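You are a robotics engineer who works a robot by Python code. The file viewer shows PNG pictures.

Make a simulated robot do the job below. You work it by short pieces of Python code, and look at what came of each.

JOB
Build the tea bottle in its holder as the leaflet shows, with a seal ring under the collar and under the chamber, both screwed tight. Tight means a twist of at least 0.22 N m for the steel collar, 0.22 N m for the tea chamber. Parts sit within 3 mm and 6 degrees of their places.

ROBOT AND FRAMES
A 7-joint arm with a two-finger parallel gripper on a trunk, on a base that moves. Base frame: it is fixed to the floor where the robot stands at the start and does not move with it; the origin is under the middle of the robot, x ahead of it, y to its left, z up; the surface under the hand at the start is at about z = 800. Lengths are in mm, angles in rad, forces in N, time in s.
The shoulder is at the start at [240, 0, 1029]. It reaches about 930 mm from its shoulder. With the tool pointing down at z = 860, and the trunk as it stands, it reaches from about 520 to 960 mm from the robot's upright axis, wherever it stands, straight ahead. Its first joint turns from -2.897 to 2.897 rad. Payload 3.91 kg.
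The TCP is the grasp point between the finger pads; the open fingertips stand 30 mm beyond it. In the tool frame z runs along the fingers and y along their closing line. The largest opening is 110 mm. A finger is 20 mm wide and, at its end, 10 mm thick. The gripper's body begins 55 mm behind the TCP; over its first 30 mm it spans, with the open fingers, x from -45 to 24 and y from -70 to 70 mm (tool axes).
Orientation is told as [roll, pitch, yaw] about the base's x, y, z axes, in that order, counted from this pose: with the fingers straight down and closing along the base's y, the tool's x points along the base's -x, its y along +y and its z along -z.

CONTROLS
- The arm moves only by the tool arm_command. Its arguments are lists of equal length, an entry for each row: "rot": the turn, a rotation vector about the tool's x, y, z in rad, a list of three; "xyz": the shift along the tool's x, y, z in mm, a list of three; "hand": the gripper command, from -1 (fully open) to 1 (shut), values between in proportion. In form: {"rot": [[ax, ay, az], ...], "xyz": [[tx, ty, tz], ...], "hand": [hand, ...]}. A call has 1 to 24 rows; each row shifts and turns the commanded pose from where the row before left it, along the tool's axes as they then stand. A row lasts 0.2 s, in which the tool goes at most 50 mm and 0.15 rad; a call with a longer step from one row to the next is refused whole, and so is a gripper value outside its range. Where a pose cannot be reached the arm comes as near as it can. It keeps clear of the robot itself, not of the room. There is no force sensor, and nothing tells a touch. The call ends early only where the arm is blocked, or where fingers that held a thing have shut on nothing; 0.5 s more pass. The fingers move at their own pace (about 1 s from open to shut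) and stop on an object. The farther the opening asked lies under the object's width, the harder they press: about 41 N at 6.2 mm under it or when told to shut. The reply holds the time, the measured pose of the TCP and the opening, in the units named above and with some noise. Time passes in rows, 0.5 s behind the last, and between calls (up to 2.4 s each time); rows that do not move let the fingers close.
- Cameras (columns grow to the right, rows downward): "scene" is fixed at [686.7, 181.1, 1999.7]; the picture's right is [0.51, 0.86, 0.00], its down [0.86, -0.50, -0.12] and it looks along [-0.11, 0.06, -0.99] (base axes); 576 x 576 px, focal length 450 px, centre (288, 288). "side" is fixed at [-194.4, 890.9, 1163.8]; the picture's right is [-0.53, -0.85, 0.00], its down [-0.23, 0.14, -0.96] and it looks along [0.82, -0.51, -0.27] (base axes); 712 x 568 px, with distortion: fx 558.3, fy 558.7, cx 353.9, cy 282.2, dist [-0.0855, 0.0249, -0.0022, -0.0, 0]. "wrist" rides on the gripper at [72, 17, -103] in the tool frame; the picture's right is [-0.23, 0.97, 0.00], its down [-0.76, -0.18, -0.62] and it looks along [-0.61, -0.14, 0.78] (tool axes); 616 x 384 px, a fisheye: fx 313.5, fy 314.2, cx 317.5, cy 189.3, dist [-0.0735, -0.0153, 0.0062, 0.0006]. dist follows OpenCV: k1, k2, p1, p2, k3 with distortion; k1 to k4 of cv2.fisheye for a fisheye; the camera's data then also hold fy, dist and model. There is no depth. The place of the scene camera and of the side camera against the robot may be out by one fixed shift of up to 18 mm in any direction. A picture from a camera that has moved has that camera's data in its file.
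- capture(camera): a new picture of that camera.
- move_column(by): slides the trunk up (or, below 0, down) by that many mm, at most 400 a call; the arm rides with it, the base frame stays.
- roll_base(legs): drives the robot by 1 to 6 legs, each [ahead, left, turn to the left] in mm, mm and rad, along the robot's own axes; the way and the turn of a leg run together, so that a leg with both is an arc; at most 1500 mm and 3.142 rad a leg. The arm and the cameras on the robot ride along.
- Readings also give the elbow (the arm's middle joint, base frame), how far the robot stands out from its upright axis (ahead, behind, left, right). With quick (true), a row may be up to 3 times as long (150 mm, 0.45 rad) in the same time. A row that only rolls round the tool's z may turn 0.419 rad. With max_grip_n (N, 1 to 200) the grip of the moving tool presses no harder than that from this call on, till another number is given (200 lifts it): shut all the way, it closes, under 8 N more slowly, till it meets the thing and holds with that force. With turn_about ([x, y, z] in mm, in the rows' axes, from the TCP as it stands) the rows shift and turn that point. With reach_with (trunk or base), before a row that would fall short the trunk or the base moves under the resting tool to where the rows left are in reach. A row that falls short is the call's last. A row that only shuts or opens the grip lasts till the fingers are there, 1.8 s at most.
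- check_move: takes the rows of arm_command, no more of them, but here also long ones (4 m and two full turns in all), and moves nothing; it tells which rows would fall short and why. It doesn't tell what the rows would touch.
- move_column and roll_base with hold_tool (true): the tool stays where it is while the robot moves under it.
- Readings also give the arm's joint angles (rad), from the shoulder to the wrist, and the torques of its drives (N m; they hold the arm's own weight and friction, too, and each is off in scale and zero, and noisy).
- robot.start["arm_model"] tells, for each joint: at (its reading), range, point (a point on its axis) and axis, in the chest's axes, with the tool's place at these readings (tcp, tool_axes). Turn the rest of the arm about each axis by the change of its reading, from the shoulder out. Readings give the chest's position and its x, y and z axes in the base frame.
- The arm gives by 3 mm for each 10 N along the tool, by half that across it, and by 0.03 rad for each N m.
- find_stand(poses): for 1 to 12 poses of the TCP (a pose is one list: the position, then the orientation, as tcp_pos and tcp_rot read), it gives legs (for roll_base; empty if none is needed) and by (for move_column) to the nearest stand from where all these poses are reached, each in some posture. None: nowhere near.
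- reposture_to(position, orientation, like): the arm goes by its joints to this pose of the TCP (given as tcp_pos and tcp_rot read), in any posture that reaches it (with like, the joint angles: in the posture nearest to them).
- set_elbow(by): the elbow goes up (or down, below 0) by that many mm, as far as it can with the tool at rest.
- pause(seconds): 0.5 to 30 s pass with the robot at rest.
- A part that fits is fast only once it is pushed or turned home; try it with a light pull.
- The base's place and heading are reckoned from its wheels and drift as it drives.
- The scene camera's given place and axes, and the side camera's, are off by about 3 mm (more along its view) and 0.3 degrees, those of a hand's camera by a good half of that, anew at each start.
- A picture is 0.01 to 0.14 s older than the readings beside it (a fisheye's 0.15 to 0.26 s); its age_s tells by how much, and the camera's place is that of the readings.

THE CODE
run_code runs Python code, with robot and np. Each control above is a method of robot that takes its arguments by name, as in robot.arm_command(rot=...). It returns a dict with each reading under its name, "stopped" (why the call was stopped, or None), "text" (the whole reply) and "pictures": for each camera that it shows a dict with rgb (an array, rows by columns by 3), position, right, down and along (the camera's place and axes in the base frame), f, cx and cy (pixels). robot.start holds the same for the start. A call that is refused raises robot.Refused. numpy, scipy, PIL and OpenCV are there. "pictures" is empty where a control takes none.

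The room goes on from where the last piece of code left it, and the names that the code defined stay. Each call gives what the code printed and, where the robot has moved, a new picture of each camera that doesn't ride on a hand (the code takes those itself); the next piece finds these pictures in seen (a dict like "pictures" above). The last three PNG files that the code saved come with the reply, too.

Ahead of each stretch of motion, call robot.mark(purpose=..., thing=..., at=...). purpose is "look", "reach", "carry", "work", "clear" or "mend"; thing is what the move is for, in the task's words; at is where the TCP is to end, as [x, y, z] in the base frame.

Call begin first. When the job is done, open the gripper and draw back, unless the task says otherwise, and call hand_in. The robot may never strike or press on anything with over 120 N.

Request:
begin()

```text
The code runs in /workdir/runs/start0.
time: 0.0
tcp_pos: [554.9, 11.6, 1093.8]
tcp_rot: [-0.001, -0.001, 0.0]
grip_width: 110.0
joint angles: [-1.182, 1.866, 0.916, 2.114, 0.944, 1.927, 1.991]
joint torques: [-0.72, 11.33, -6.78, -3.67, -0.04, 0.03, 0.02]
elbow: [394.1, 301.3, 1153.5]
trunk travel left (down, up): [-544.0, 139.0]
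robot x, y, heading: [-2.5, 1.8, 0.001]
stands out: [603.0, 340.0, 367.0, 340.0]
chest position: [140.2, 1.1, 1028.4]
chest axes: [[1.0, 0.0, 0.0], [0.0, 1.0, 0.0], [0.0, 0.0, 1.0]]
at 0 s; pictures: scene, side
```

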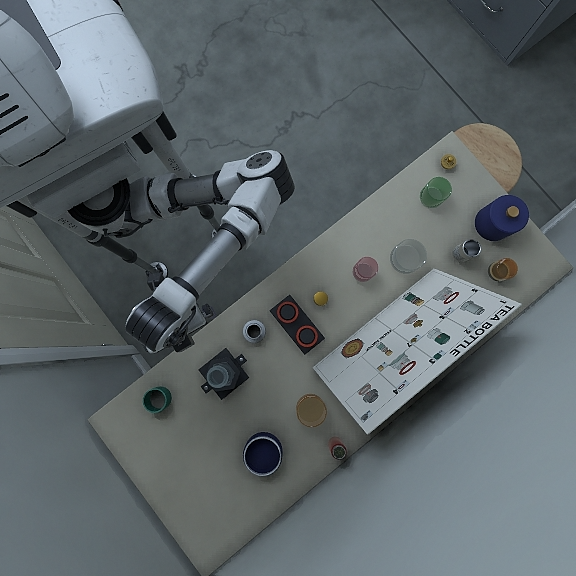

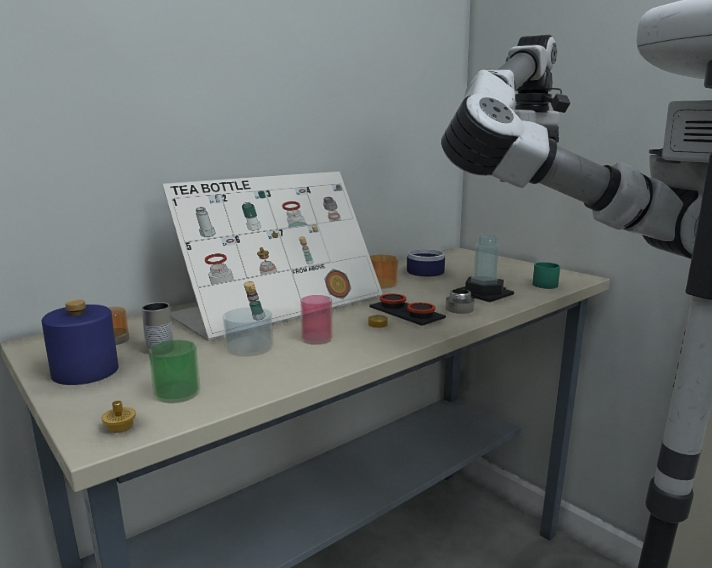

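```python
import cv2, json
from PIL import Image
print(robot.start.keys())
print(robot.start['arm_model'])
for k,v in robot.start['pictures'].items():
    print(k,{a:b for a,b in v.items() if a!='rgb'})
def save(a,name,box=None,s=1):
    a=np.asarray(a)
    if a.dtype!=np.uint8: a=np.clip(a,0,255).astype(np.uint8)
    im=Image.fromarray(a)
    if box: im=im.crop(box)
    im=im.resize((int(im.width*s),int(im.height*s)),Image.LANCZOS)
    im.save(name)
w=robot.capture(camera='wrist')
print(w['text'])
print({a:b for a,b in w['pictures']['wrist'].items() if a!='rgb'})
save(w['pictures']['wrist']['rgb'],'w.png',s=2)
save(robot.start['pictures']['side']['rgb'],'a.png',(150,160,400,350),5)
save(np.rot90(robot.start['pictures']['scene']['rgb'][250:450,300:530],2),'b.png',None,5)
```

```text
dict_keys(['stopped', 'text', 'time', 'tcp_pos', 'tcp_rot', 'grip_width', 'joint angles', 'joint torques', 'elbow', 'trunk travel left (down, up)', 'robot x, y, heading', 'stands out', 'chest position', 'chest axes', 'pictures', 'arm_model'])
{'at': [-1.18089, 1.86628, 0.91665, 2.11342, 0.94387, 1.92632, 1.9916], 'range': [[-2.86234, 2.86234], [-1.15192, 2.16421], [-2.56563, 2.56563], [0.03491, 2.56563], [-2.86234, 2.86234], [-2.00713, 2.00713], [-3.00197, 3.00197]], 'point': [[100.0, 0.0, 100.0], [100.0, 0.0, 0.0], [139.3, 95.6, 31.4], [254.4, 302.1, 125.4], [321.7, 221.8, 184.9], [415.5, 12.4, 270.1], [415.5, 12.4, 200.1]], 'axis': [[0.0, 0.0, -1.0], [0.9249, -0.3801, 0.0], [0.3637, 0.8849, 0.2912], [0.6506, -0.0176, -0.7592], [0.3831, -0.8556, 0.3481], [0.9127, 0.4086, 0.0], [0.0, -0.0001, -1.0]], 'slides': [False, False, False, False, False, False, False], 'tcp': [415.5, 12.3, 65.1], 'tool_axes': [[-1.0, -0.0002, 0.0], [-0.0002, 1.0, -0.0001], [0.0, -0.0001, -1.0]]}
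scene {'position': array([ 686.7,  181.1, 1999.7]), 'right': array([0.5062, 0.8624, 0.    ]), 'down': array([ 0.8558, -0.5023, -0.1234]), 'along': array([-0.1065,  0.0625, -0.9924]), 'f': 449.6, 'cx': 288.0, 'cy': 288.0, 'age_s': 0.042}
wrist {'position': array([ 482.5,   28.8, 1197. ]), 'right': array([ 2.277e-01,  9.737e-01, -1.000e-04]), 'down': array([ 0.7622, -0.1782,  0.6223]), 'along': array([ 0.606 , -0.1418, -0.7827]), 'f': 313.5, 'cx': 317.5, 'cy': 189.3, 'fy': 314.2, 'dist': array([-0.0735, -0.0153,  0.0062,  0.0006]), 'model': 'fisheye', 'age_s': 0.242}
side {'position': array([-194.4,  890.9, 1163.8]), 'right': array([-0.5319, -0.8468,  0.    ]), 'down': array([-0.2268,  0.1425, -0.9635]), 'along': array([ 0.8159, -0.5124, -0.2679]), 'f': 558.3, 'cx': 353.9, 'cy': 282.2, 'fy': 558.7, 'dist': array([-0.0855,  0.0249, -0.0022, -0.    ,  0.    ]), 'model': 'radial', 'age_s': 0.033}
taken
{'position': array([ 482.5,   28.8, 1197. ]), 'right': array([ 2.277e-01,  9.737e-01, -1.000e-04]), 'down': array([ 0.7622, -0.1782,  0.6223]), 'along': array([ 0.606 , -0.1418, -0.7827]), 'f': 313.5, 'cx': 317.5, 'cy': 189.3, 'fy': 314.2, 'dist': array([-0.0735, -0.0153,  0.0062,  0.0006]), 'model': 'fisheye', 'age_s': 0.242}
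at 0 s; pictures: w.png, a.png, b.png
```

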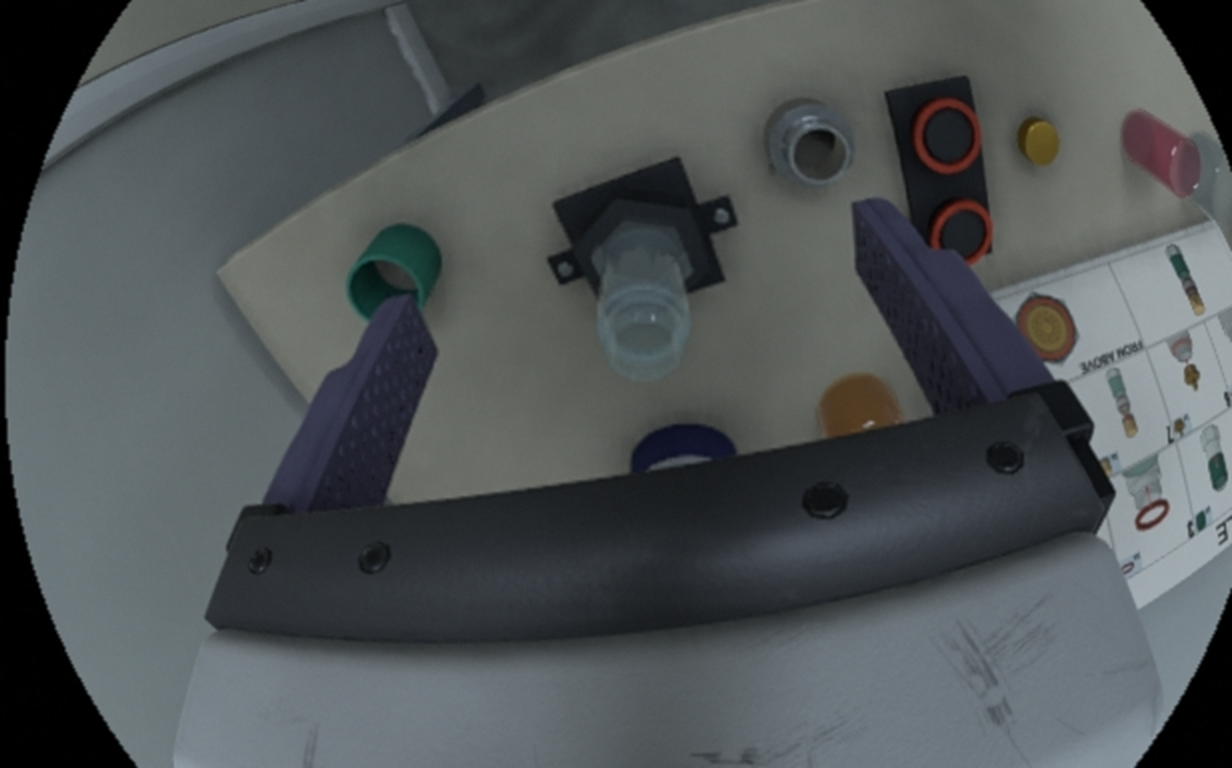

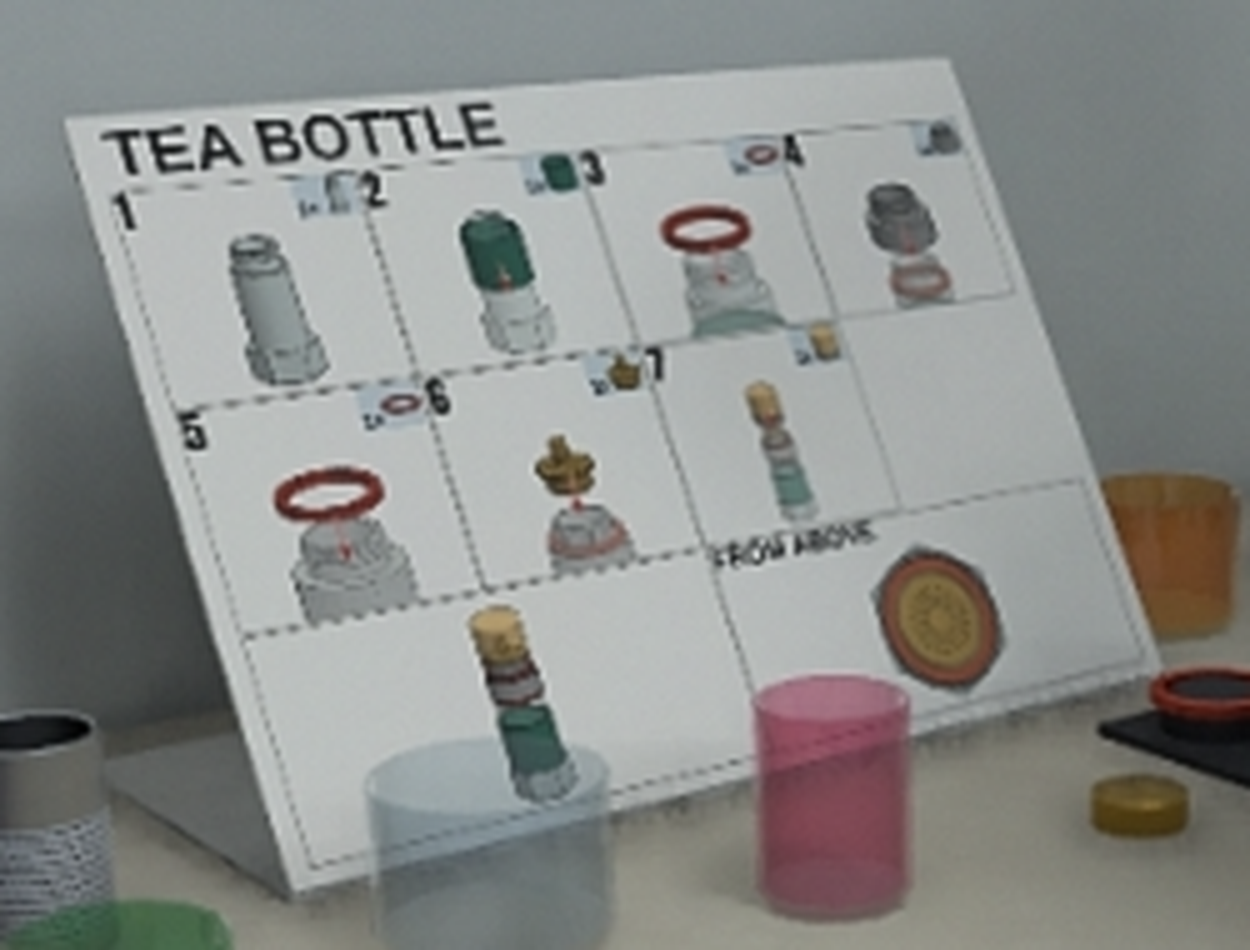

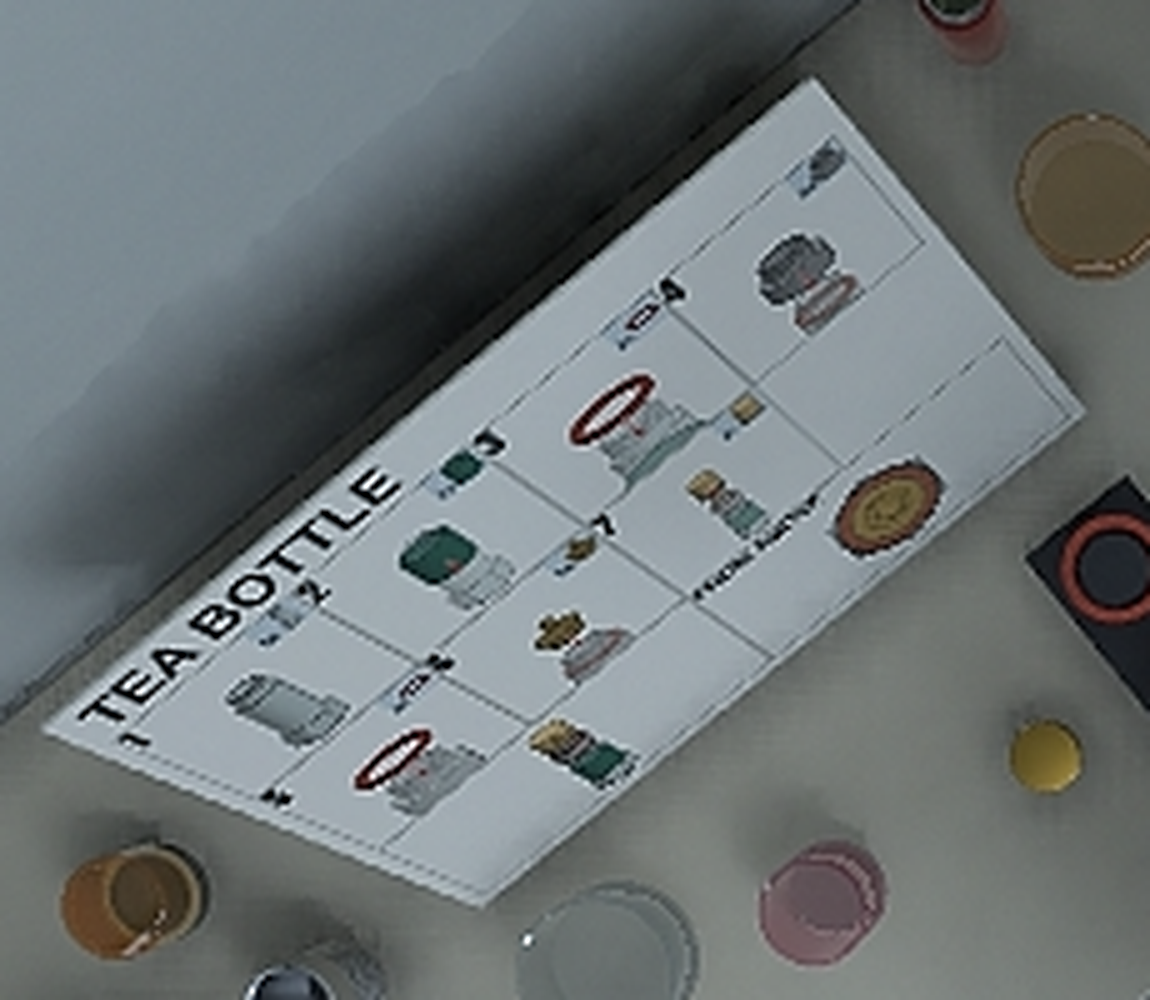

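```python
def cap(cam,n=6):
    ps=[robot.capture(camera=cam)['pictures'][cam] for i in range(n)]
    p=dict(ps[-1])
    p['rgb']=np.mean([q['rgb'].astype(float) for q in ps],0)
    for k in ['position','right','down','along']:
        p[k]=np.mean([q[k] for q in ps],0)
    return p
S0=cap('scene',10); D0=cap('side',10); W0=cap('wrist',10)
def br(a,g=1.4): return np.clip(a*g,0,255)
save(br(S0['rgb']),'a.png',(130,280,370,490),5)
save(br(D0['rgb']),'b.png',(355,220,575,340),6)
save(br(S0['rgb']),'c.png',(340,130,560,310),5)
```

```text
at 0 s; pictures: a.png, b.png, c.png
```

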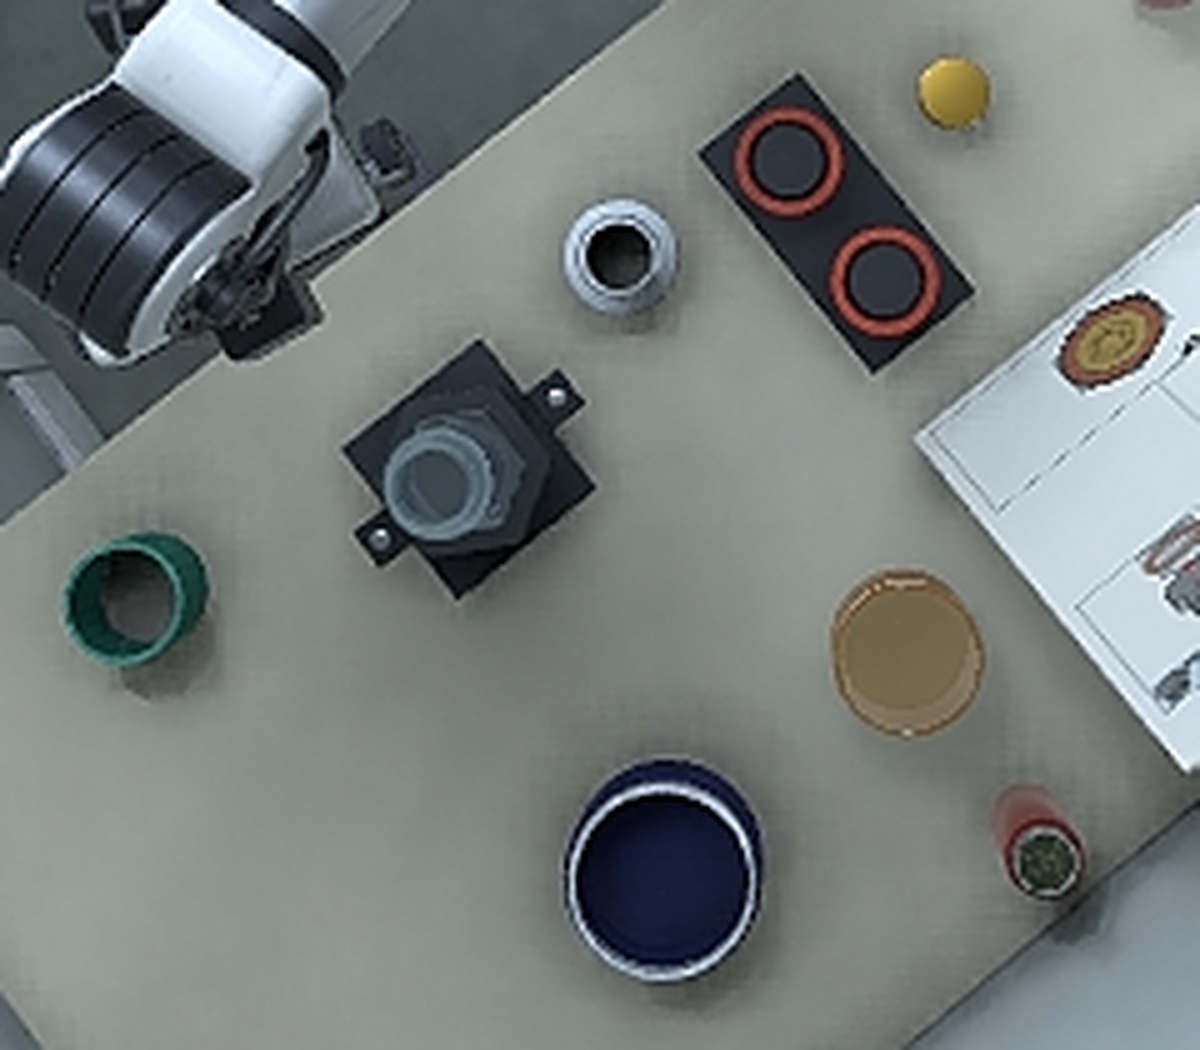

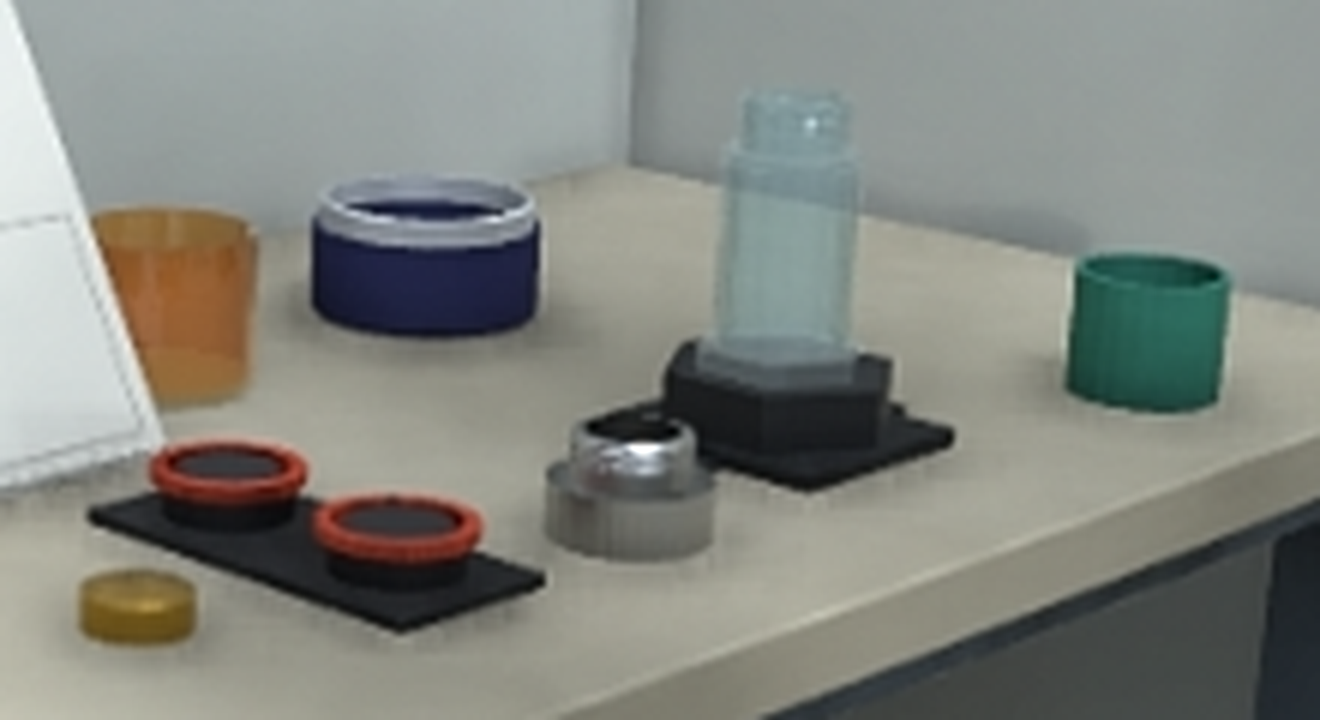

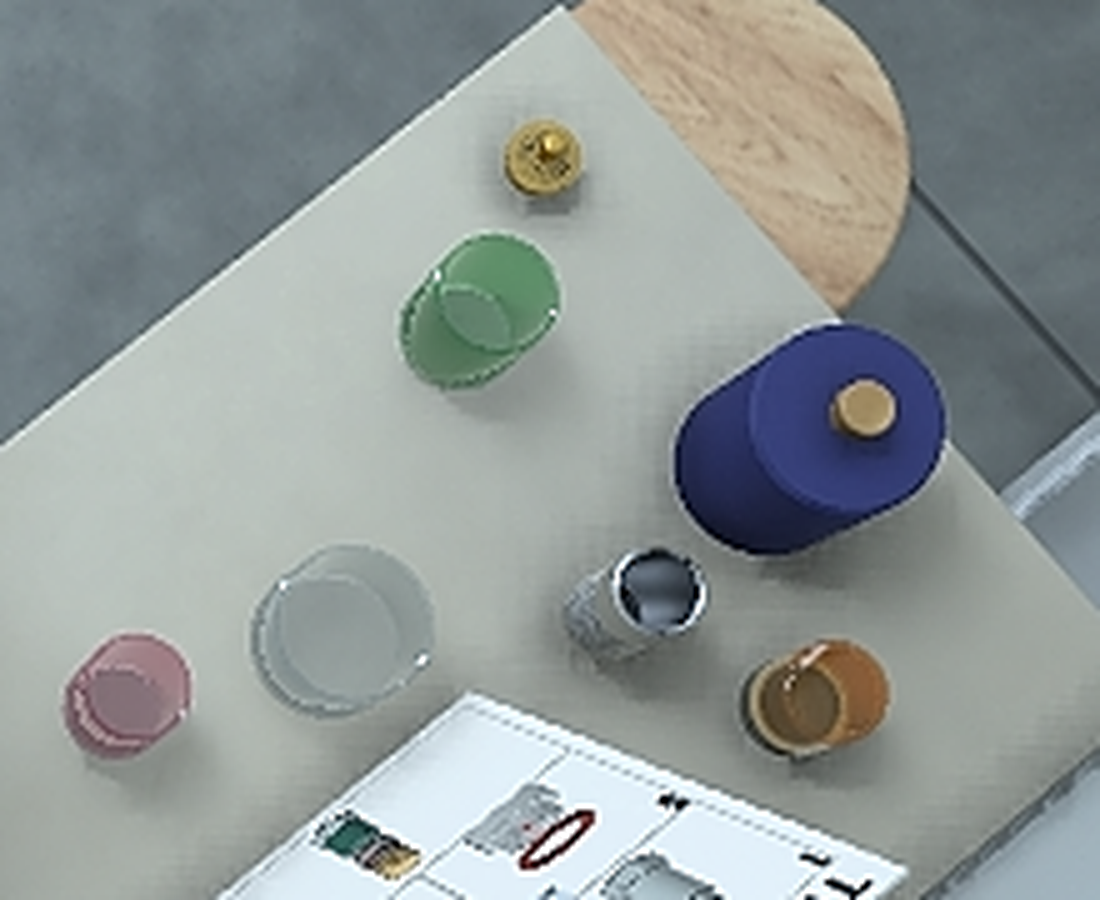

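```python
save(br(D0['rgb']),'a.png',(30,280,230,445),6)
src=np.float32([[150+66/5,160+117/5],[150+947/5,160+58/5],[150+1165/5,160+672/5],[150+292/5,160+892/5]])-0.5
dst=np.float32([[0,0],[1400,0],[1400,1000],[0,1000]])
H=cv2.getPerspectiveTransform(src,dst)
save(br(cv2.warpPerspective(D0['rgb'].astype(np.float32),H,(1400,1000),flags=cv2.INTER_LANCZOS4)),'b.png')
src=np.float32([[530-42/5,450-730/5],[530-811/5,450-77/5],[530-1087/5,450-412/5],[530-482/5,450-908/5]])-0.5
H=cv2.getPerspectiveTransform(src,dst)
save(br(cv2.warpPerspective(S0['rgb'].astype(np.float32),H,(1400,1000),flags=cv2.INTER_LANCZOS4),1.3),'c.png')
```

```text
at 0 s; pictures: a.png, b.png, c.png
```

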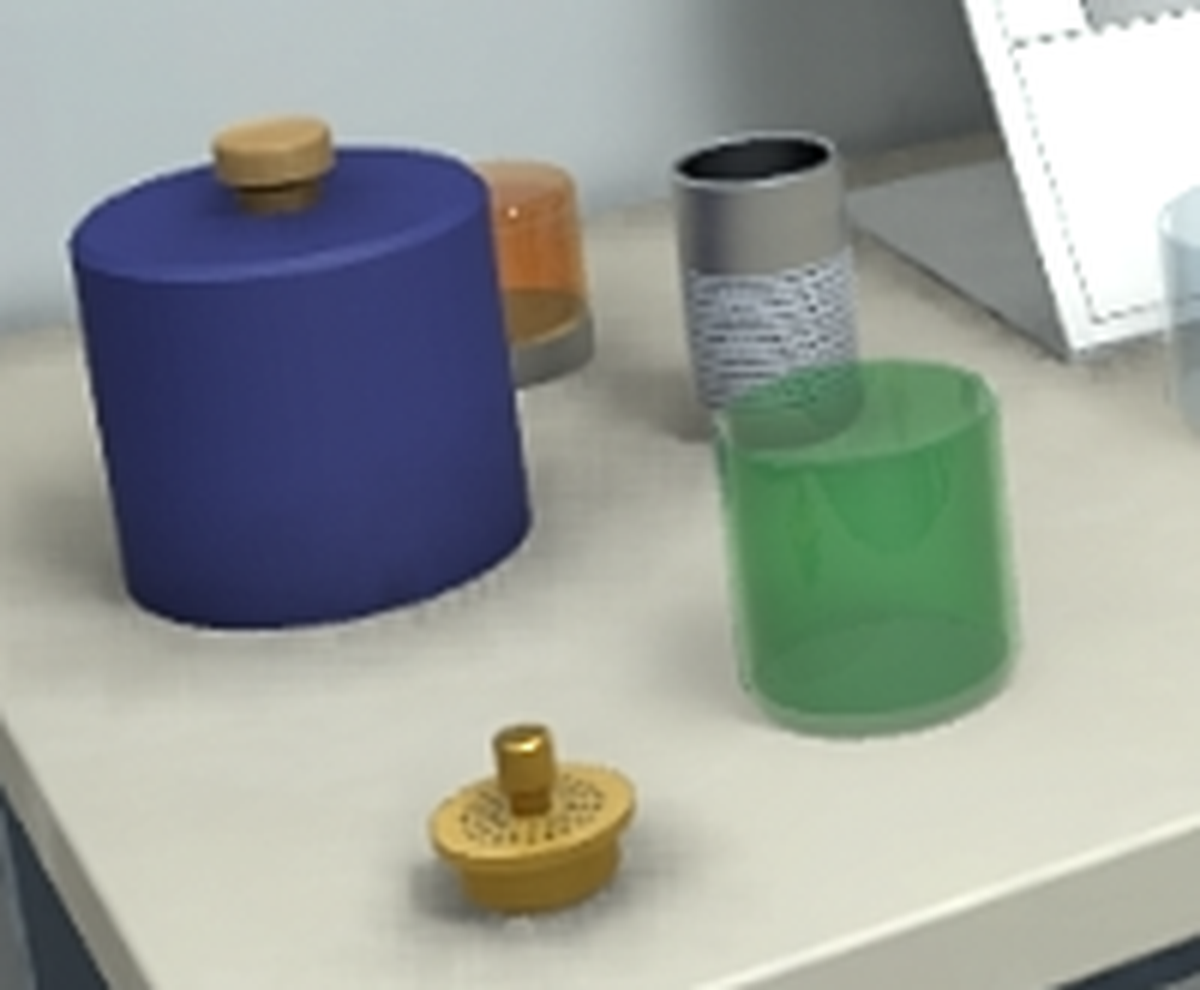

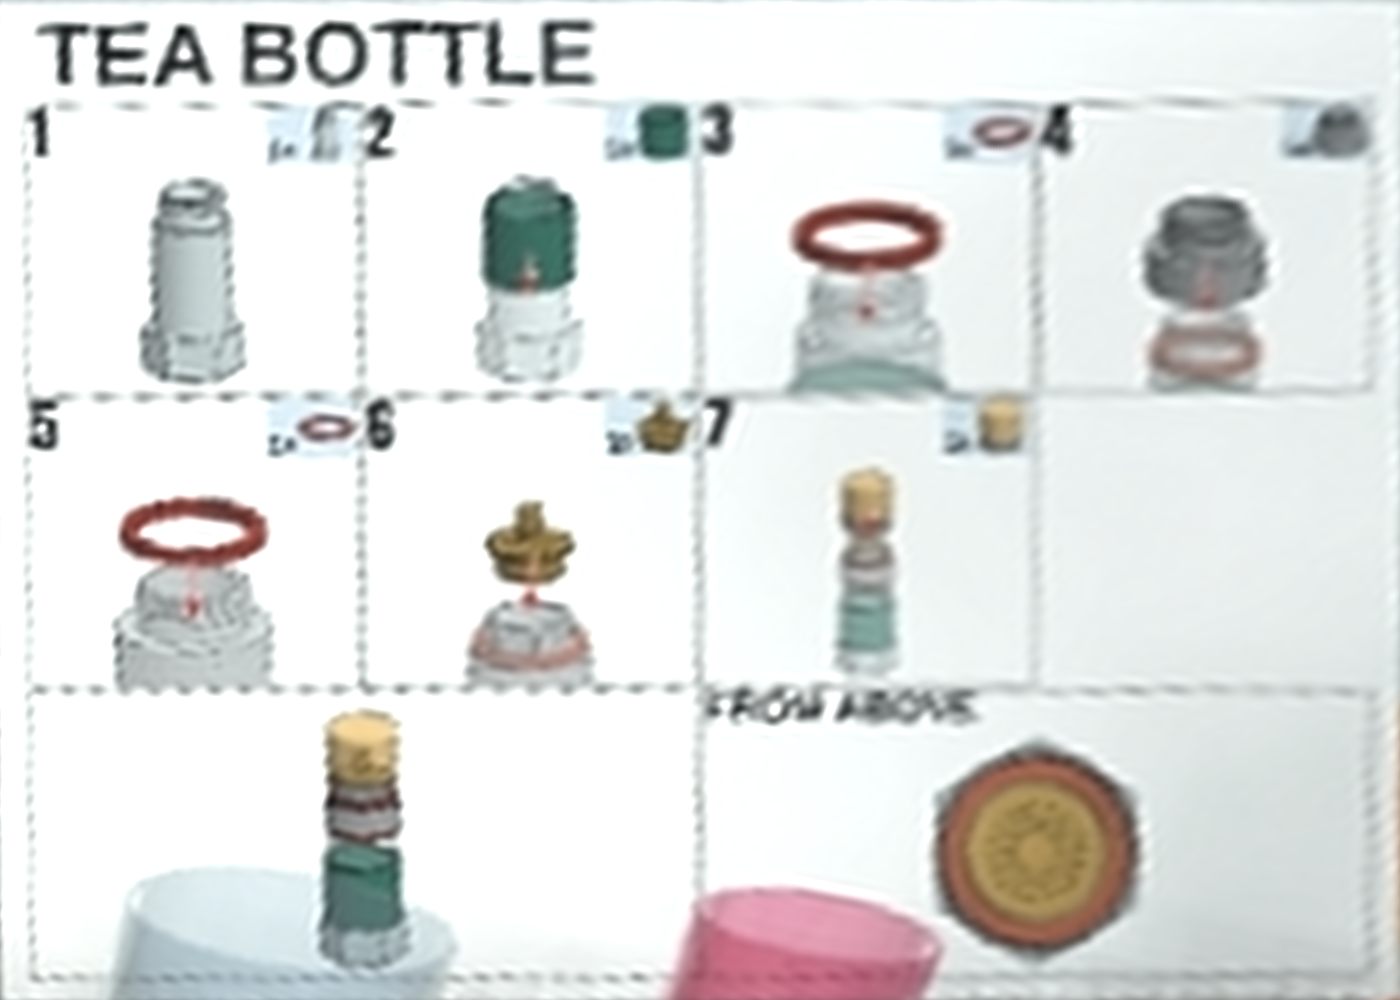

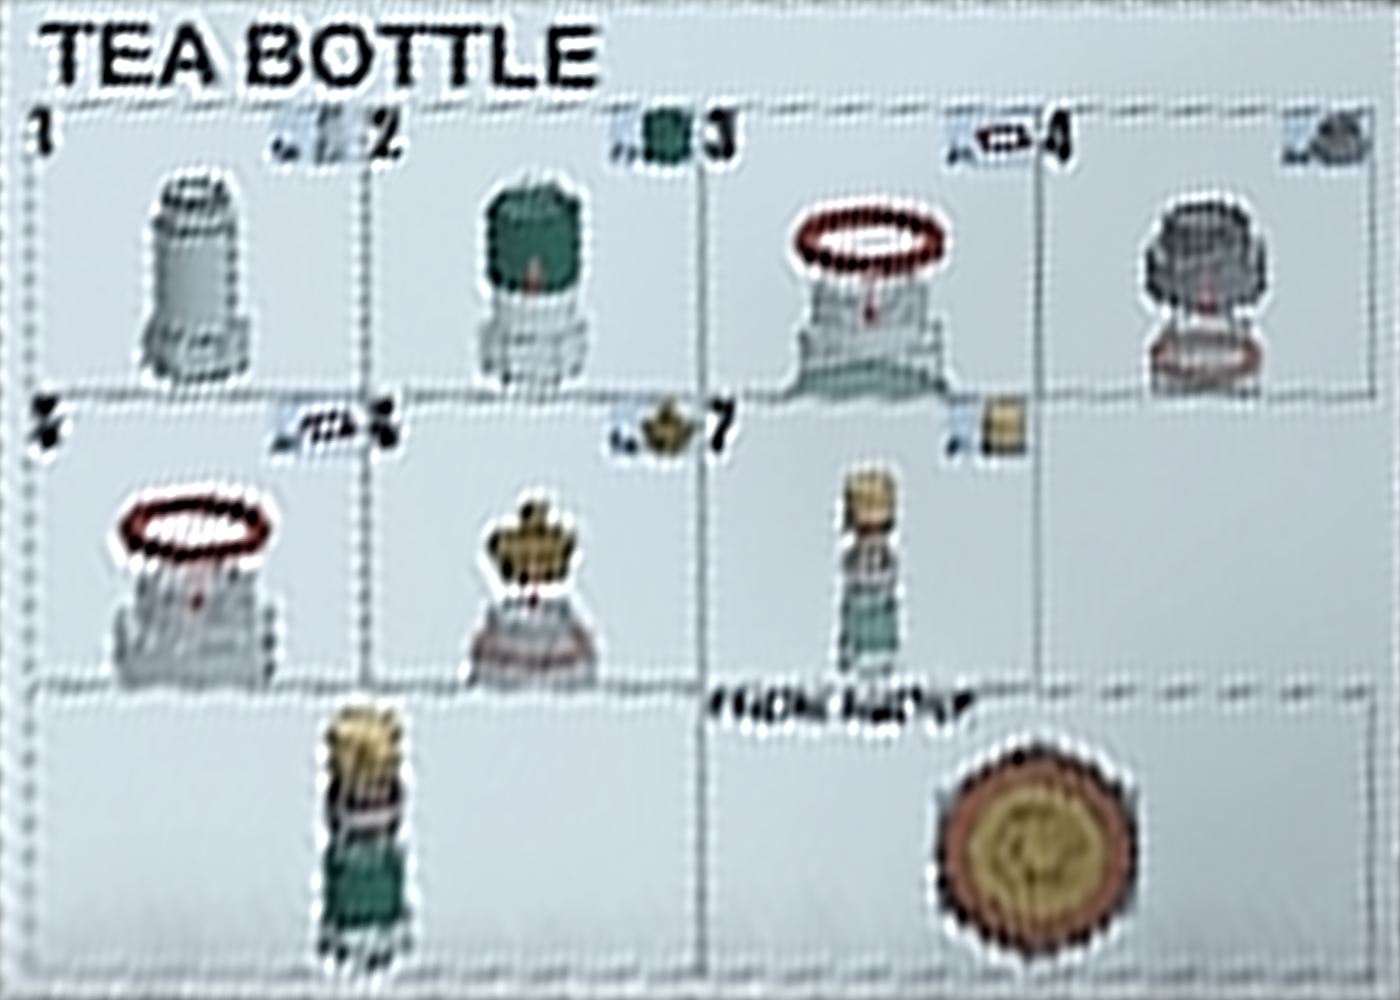

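```python
from scipy.spatial.transform import Rotation as Rot
from scipy.optimize import least_squares
from PIL import ImageDraw
def camR(p):
    M=np.array([p['right'],p['down'],p['along']],float)
    U,s,Vt=np.linalg.svd(M); return U@Vt
def proj(p,X):
    X=np.atleast_2d(np.asarray(X,float))
    c=(X-p['position'])@camR(p).T
    fx=p['f']; fy=p.get('fy',fx); m=p.get('model')
    if m=='fisheye':
        r=np.hypot(c[:,0],c[:,1]); th=np.arctan2(r,c[:,2]); k=p['dist']
        td=th*(1+k[0]*th**2+k[1]*th**4+k[2]*th**6+k[3]*th**8)
        x=c[:,0]/np.maximum(r,1e-9)*td; y=c[:,1]/np.maximum(r,1e-9)*td
    else:
        x=c[:,0]/c[:,2]; y=c[:,1]/c[:,2]
        if m=='radial':
            k1,k2,p1,p2,k3=p['dist']; r2=x*x+y*y; f=1+k1*r2+k2*r2**2+k3*r2**3
            x,y=x*f+2*p1*x*y+p2*(r2+2*x*x), y*f+p1*(r2+2*y*y)+2*p2*x*y
    return np.stack([fx*x+p['cx']+p.get('o',0),fy*y+p['cy']+p.get('o',0)],1)
def ray(p,uv):
    uv=np.atleast_2d(np.asarray(uv,float))-p.get('o',0)
    fx=p['f']; fy=p.get('fy',fx); m=p.get('model')
    x=(uv[:,0]-p['cx'])/fx; y=(uv[:,1]-p['cy'])/fy
    if m=='fisheye':
        td=np.hypot(x,y); th=td.copy(); k=p['dist']
        for i in range(30): th=td/(1+k[0]*th**2+k[1]*th**4+k[2]*th**6+k[3]*th**8)
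        c=np.stack([x/td*np.sin(th),y/td*np.sin(th),np.cos(th)],1)
    else:
        if m=='radial':
            q=cv2.undistortPoints(np.stack([x,y],1)[:,None],np.eye(3),np.array(p['dist']))[:,0]; x,y=q[:,0],q[:,1]
        c=np.stack([x,y,np.ones_like(x)],1); c/=np.linalg.norm(c,axis=1)[:,None]
    return c@camR(p)
def onz(p,uv,z):
    d=ray(p,uv); t=(z-p['position'][2])/d[:,2]; return p['position']+d*t[:,None]
def tri(*a):
    A=np.zeros((3,3)); b=np.zeros(3); L=[]
    for p,uv in a:
        d=ray(p,uv)[0]; M=np.eye(3)-np.outer(d,d); A+=M; b+=M@p['position']; L.append((M,p['position']))
    X=np.linalg.solve(A,b); return X,[round(float(np.linalg.norm(M@(X-o))),1) for M,o in L]
np.set_printoptions(precision=3,suppress=True,linewidth=150)
# pixel convention here: continuous coords, pixel i spans i..i+1
def circ(c,r,z,n=90):
    a=np.linspace(0,2*np.pi,n); return np.stack([c[0]+r*np.cos(a),c[1]+r*np.sin(a),np.full(n,z)],1)
def show(p,name,box=None,s=4,curves=(),pts=(),g=1.4,dots=True):
    h,w=p['rgb'].shape[:2]
    box=tuple(int(v) for v in (box or (0,0,w,h)))
    im=Image.fromarray(br(p['rgb'].astype(float),g).astype(np.uint8)).crop(box)
    im=im.resize((int(im.width*s),int(im.height*s)),Image.BICUBIC); d=ImageDraw.Draw(im)
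    cols=['yellow','cyan','magenta','lime','white','orange']
    for i,c in enumerate(curves):
        uv=(proj(p,c)-box[:2])*s
        if dots:
            for u,v in uv: d.ellipse([u-1,v-1,u+.5,v+.5],fill=cols[i%6])
        else: d.line([tuple(q) for q in uv],fill=cols[i%6])
    for X in pts:
        u,v=(proj(p,X)[0]-box[:2])*s; d.line([u-6,v,u+6,v],fill='red'); d.line([u,v-6,u,v+6],fill='red')
    im.save(name)
sa=lambda u,v:(130+u/5,280+v/5); sb=lambda u,v:(355+u/6,220+v/6)
show(W0,'a.png',(260,30,540,200),5,g=1.8)
show(W0,'b.png',(100,70,260,210),7,g=1.8)
print('plate corner near-left',tri((S0,sa(480,339)),(D0,sb(810,483))), tri((S0,sa(480,339)),(W0,(339.5,78.5))),tri((D0,sb(810,483)),(W0,(339.5,78.5))))
print('ring1',tri((S0,sa(789,161)),(D0,sb(398,522))),tri((D0,sb(398,522)),(W0,(473.5,68))))
print('ring2',tri((S0,sa(884,282)),(D0,sb(229,466))),tri((D0,sb(229,466)),(W0,(481,116))))
print('bottle top',tri((S0,sa(433,484)),(D0,sb(797,97))),tri((D0,sb(797,97)),(W0,(322,170))))
print('sleeve top',tri((S0,sa(122,607)),(D0,sb(1153,271))),tri((D0,sb(1153,271)),(W0,(194,143))))
print('collar top',tri((S0,sa(618,256)),(D0,sb(634,428))),tri((D0,sb(634,428)),(W0,(409,77.5))))
print('strainer top',tri((S0,(340+551/5,130+143/5)),(D0,(30+523/6,280+735/6))))
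print('chamber top',tri((S0,(340+838/5,130+692/5)),(D0,(30+505/6,280+175/6))))
```

```text
plate corner near-left (array([613.818,  36.297, 806.271]), [1.4, 1.4]) (array([613.543,  31.079, 800.984]), [3.7, 3.7]) (array([617.091,  29.779, 802.962]), [3.6, 3.6])
ring1 (array([616.297, 223.553, 823.645]), [1.5, 1.5]) (array([621.538, 217.466, 819.133]), [3.4, 3.4])
ring2 (array([695.591, 234.285, 823.877]), [1.5, 1.5]) (array([699.312, 229.599, 819.519]), [4.0, 4.0])
bottle top (array([668.651,  -0.334, 933.781]), [0.9, 0.9]) (array([669.712,  -6.538, 930.668]), [4.9, 4.9])
sleeve top (array([ 641.487, -177.876,  850.733]), [1.1, 1.1]) (array([ 636.986, -175.822,  851.573]), [3.4, 3.4])
collar top (array([614.962, 122.382, 840.114]), [1.4, 1.4]) (array([619.543, 115.593, 836.147]), [3.5, 3.5])
strainer top (array([480.395, 811.882, 837.812]), [1.4, 1.4])
chamber top (array([805.381, 761.932, 860.81 ]), [2.4, 2.4])
at 0 s; pictures: a.png, b.png
```

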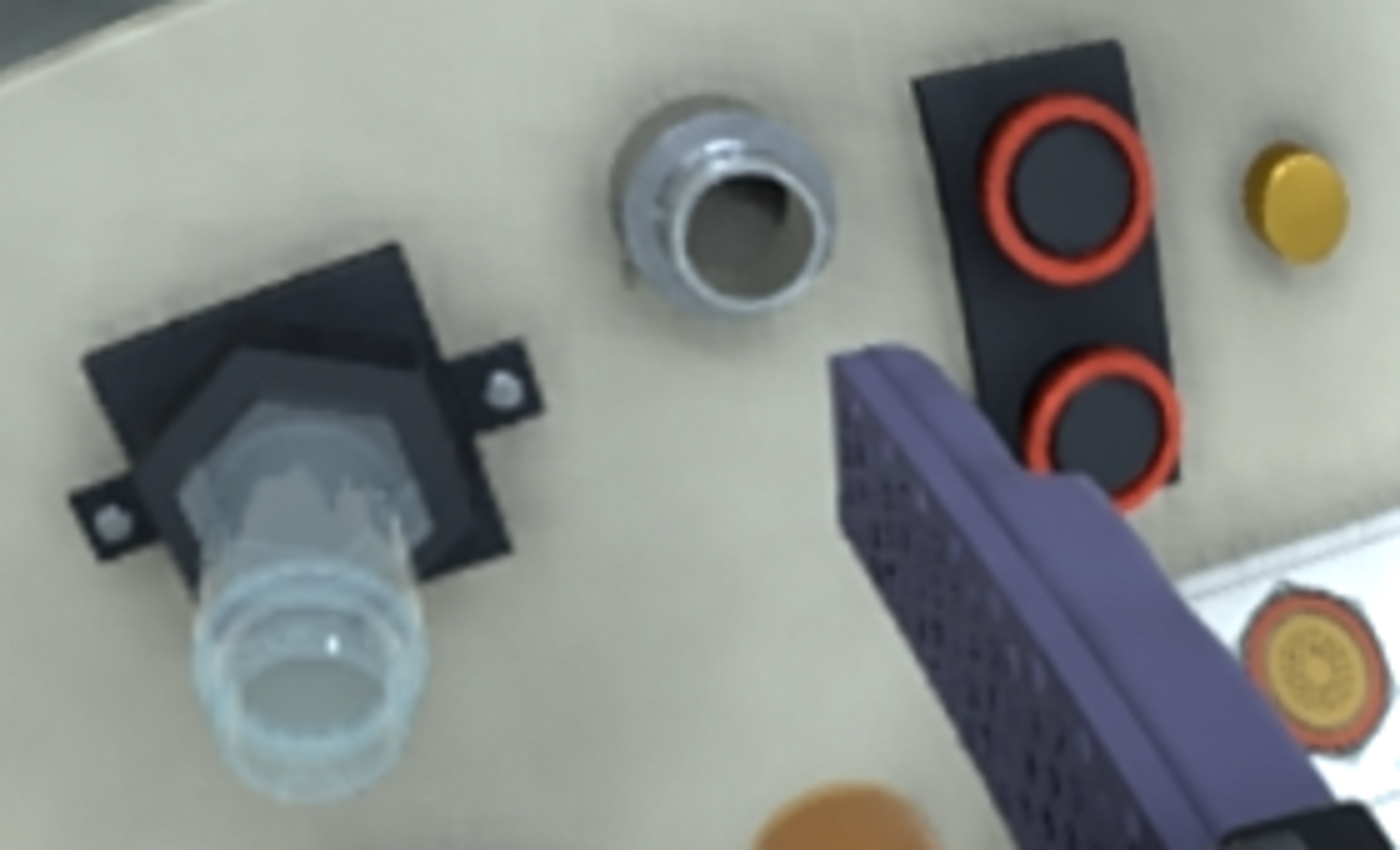

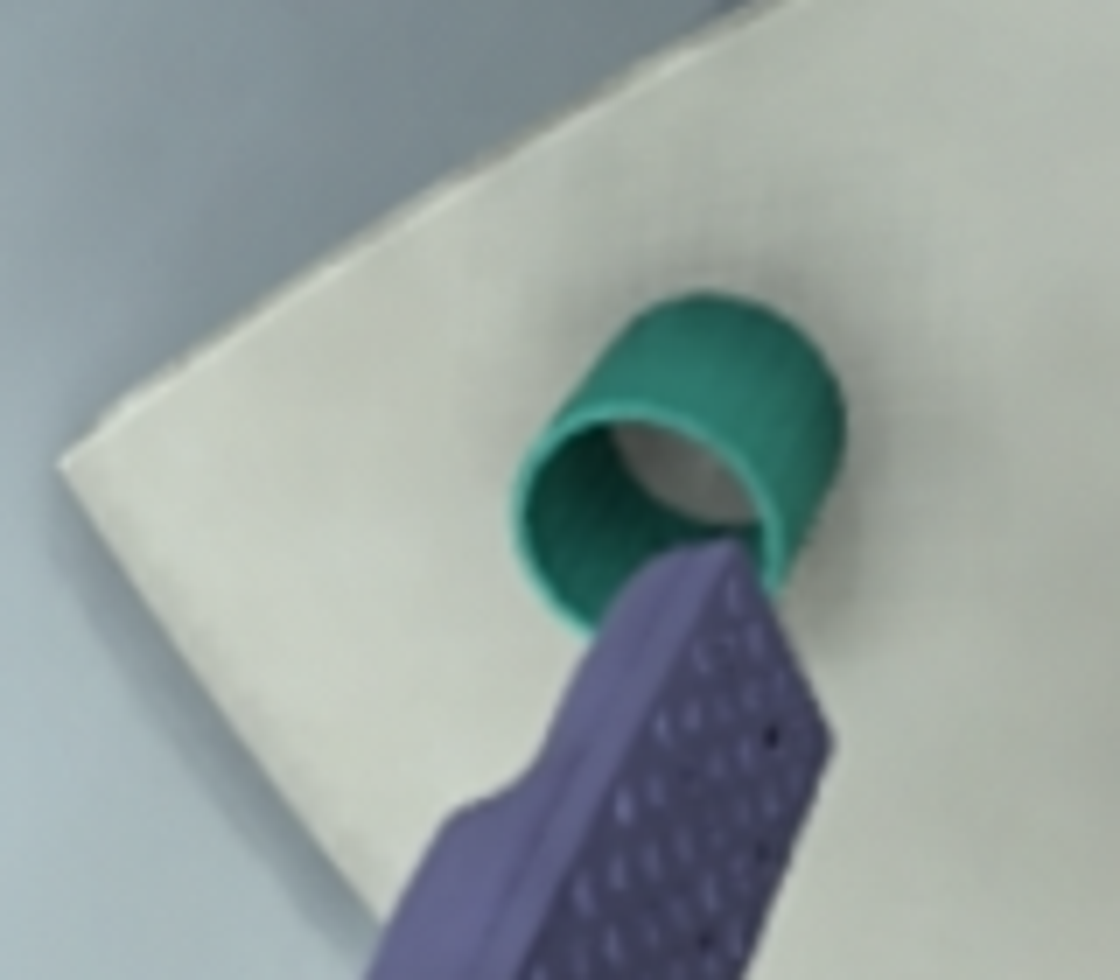

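```python
R0=np.diag([-1.,1,-1])
def RT(rpy): return Rot.from_euler('xyz',rpy).as_matrix()@R0
st=robot.start
P=np.array(st['tcp_pos']);R=RT(st['tcp_rot'])
print(R.T@(W0['position']-P), camR(W0)@R)
print(w.keys())
def fing(P,R,wd):
    out=[]
    for s in(-1,1):
        q=np.array([[10,s*wd/2,-40],[10,s*wd/2,30],[-10,s*wd/2,30],[-10,s*wd/2,-40]],float)
        L=np.concatenate([np.linspace(q[i],q[i+1],25) for i in range(3)])
        out.append(P+L@R.T)
    return out
show(W0,'a.png',(120,130,240,270),7,curves=fing(P,R,110),g=1.8)
show(W0,'b.png',(410,85,540,215),7,curves=fing(P,R,110),g=1.8)
wa=lambda u,v:(260+u/5,30+v/5); wb=lambda u,v:(100+u/7,70+v/7)
obs={
 'c1':{'S':sa(480,339),'W':wa(397,244),'D':sb(810,480)},
 'c2':{'S':sa(342,448),'W':wa(82,360),'D':sb(955,430)},
 'c3':{'S':sa(595,487),'W':wa(513,551),'D':sb(572,420)},
 'sc1':{'S':sa(557,398),'W':wa(505,389),'D':sb(652,412)},
 'sc2':{'S':sa(380,540),'W':wa(113,522)},
 'r1':{'S':sa(789,161),'D':sb(398,526),'W':wa(1068,189)},
 'r2':{'S':sa(884,282),'D':sb(229,470),'W':wa(1104,433)},
 't1':{'S':sa(798,72),'D':sb(402,624),'W':wa(1119,42)},
 't2':{'S':sa(698,152),'D':sb(546,572),'W':wa(912,80)},
 't3':{'S':sa(975,291),'D':sb(88,510),'W':wa(1181,482)},
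 'bt':{'S':sa(432,484),'D':sb(797,99),'W':wa(310,716)},
 'sl':{'S':sa(122,607),'D':sb(1153,271),'W':wb(648,532)},
 'co':{'S':sa(618,256),'D':sb(634,428),'W':wa(749,236)},
 'tc':{'S':(88.5,419.5),'D':(610,279),'W':wb(58,465)},
}
def adj(p,x):
    q=dict(p); q['position']=p['position']+x[:3]; M=Rot.from_rotvec(x[3:6]).as_matrix()
    for k in['right','down','along']: q[k]=M@p[k]
    return q
names=list(obs); C={'S':S0,'D':D0,'W':W0}
X0=np.array([tri(*[(C[c],uv) for c,uv in obs[n].items()])[0] for n in names])
def cams(x):
    sh=np.r_[x[:3],0,0,0]
    return {'S':adj(S0,sh+x[3:9]),'D':adj(D0,sh+x[9:15]),'W':adj(W0,x[15:21])}
def res(x):
    cs=cams(x); X=x[21:].reshape(-1,3); r=[]
    for n,Xi in zip(names,X):
        for c,uv in obs[n].items(): r+=list((proj(cs[c],Xi)[0]-uv)/0.4)
    sg=np.r_[[10]*3,[3]*3,[.005]*3,[3]*3,[.005]*3,[1]*3,[.003]*3]
    return np.r_[r,x[:21]/sg]
so=least_squares(res,np.r_[np.zeros(21),X0.ravel()],loss='soft_l1')
print(so.x[:21],so.cost)
for n,X in zip(names,so.x[21:].reshape(-1,3)): print(n,X)
cs=cams(so.x)
```

```text
[  72.297   17.097 -103.289] [[-0.228  0.974 -0.001]
 [-0.763 -0.179 -0.621]
 [-0.605 -0.141  0.783]]
dict_keys(['stopped', 'text', 'taken', 'pictures'])
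[ 0.389 -5.677  1.037  0.506  0.397  0.294 -0.002 -0.002 -0.003 -0.47  -0.873 -0.201  0.003  0.002 -0.002 -0.004  0.049 -0.01   0.    -0.     0.001] 41.95519007802006
c1 [614.597  27.594 803.215]
c2 [627.395 -62.118 804.201]
c3 [713.686  42.313 803.531]
sc1 [661.121  47.51  816.215]
sc2 [678.849 -68.389 802.809]
r1 [618.182 215.255 818.883]
r2 [696.933 226.331 819.081]
t1 [578.794 244.661 802.622]
t2 [588.024 175.795 803.648]
t3 [726.417 265.6   803.945]
bt [669.772  -9.908 929.392]
sl [ 641.191 -186.413  845.671]
co [616.061 114.266 836.653]
tc [ 592.037 -376.325  795.902]
at 0 s; pictures: a.png, b.png
```

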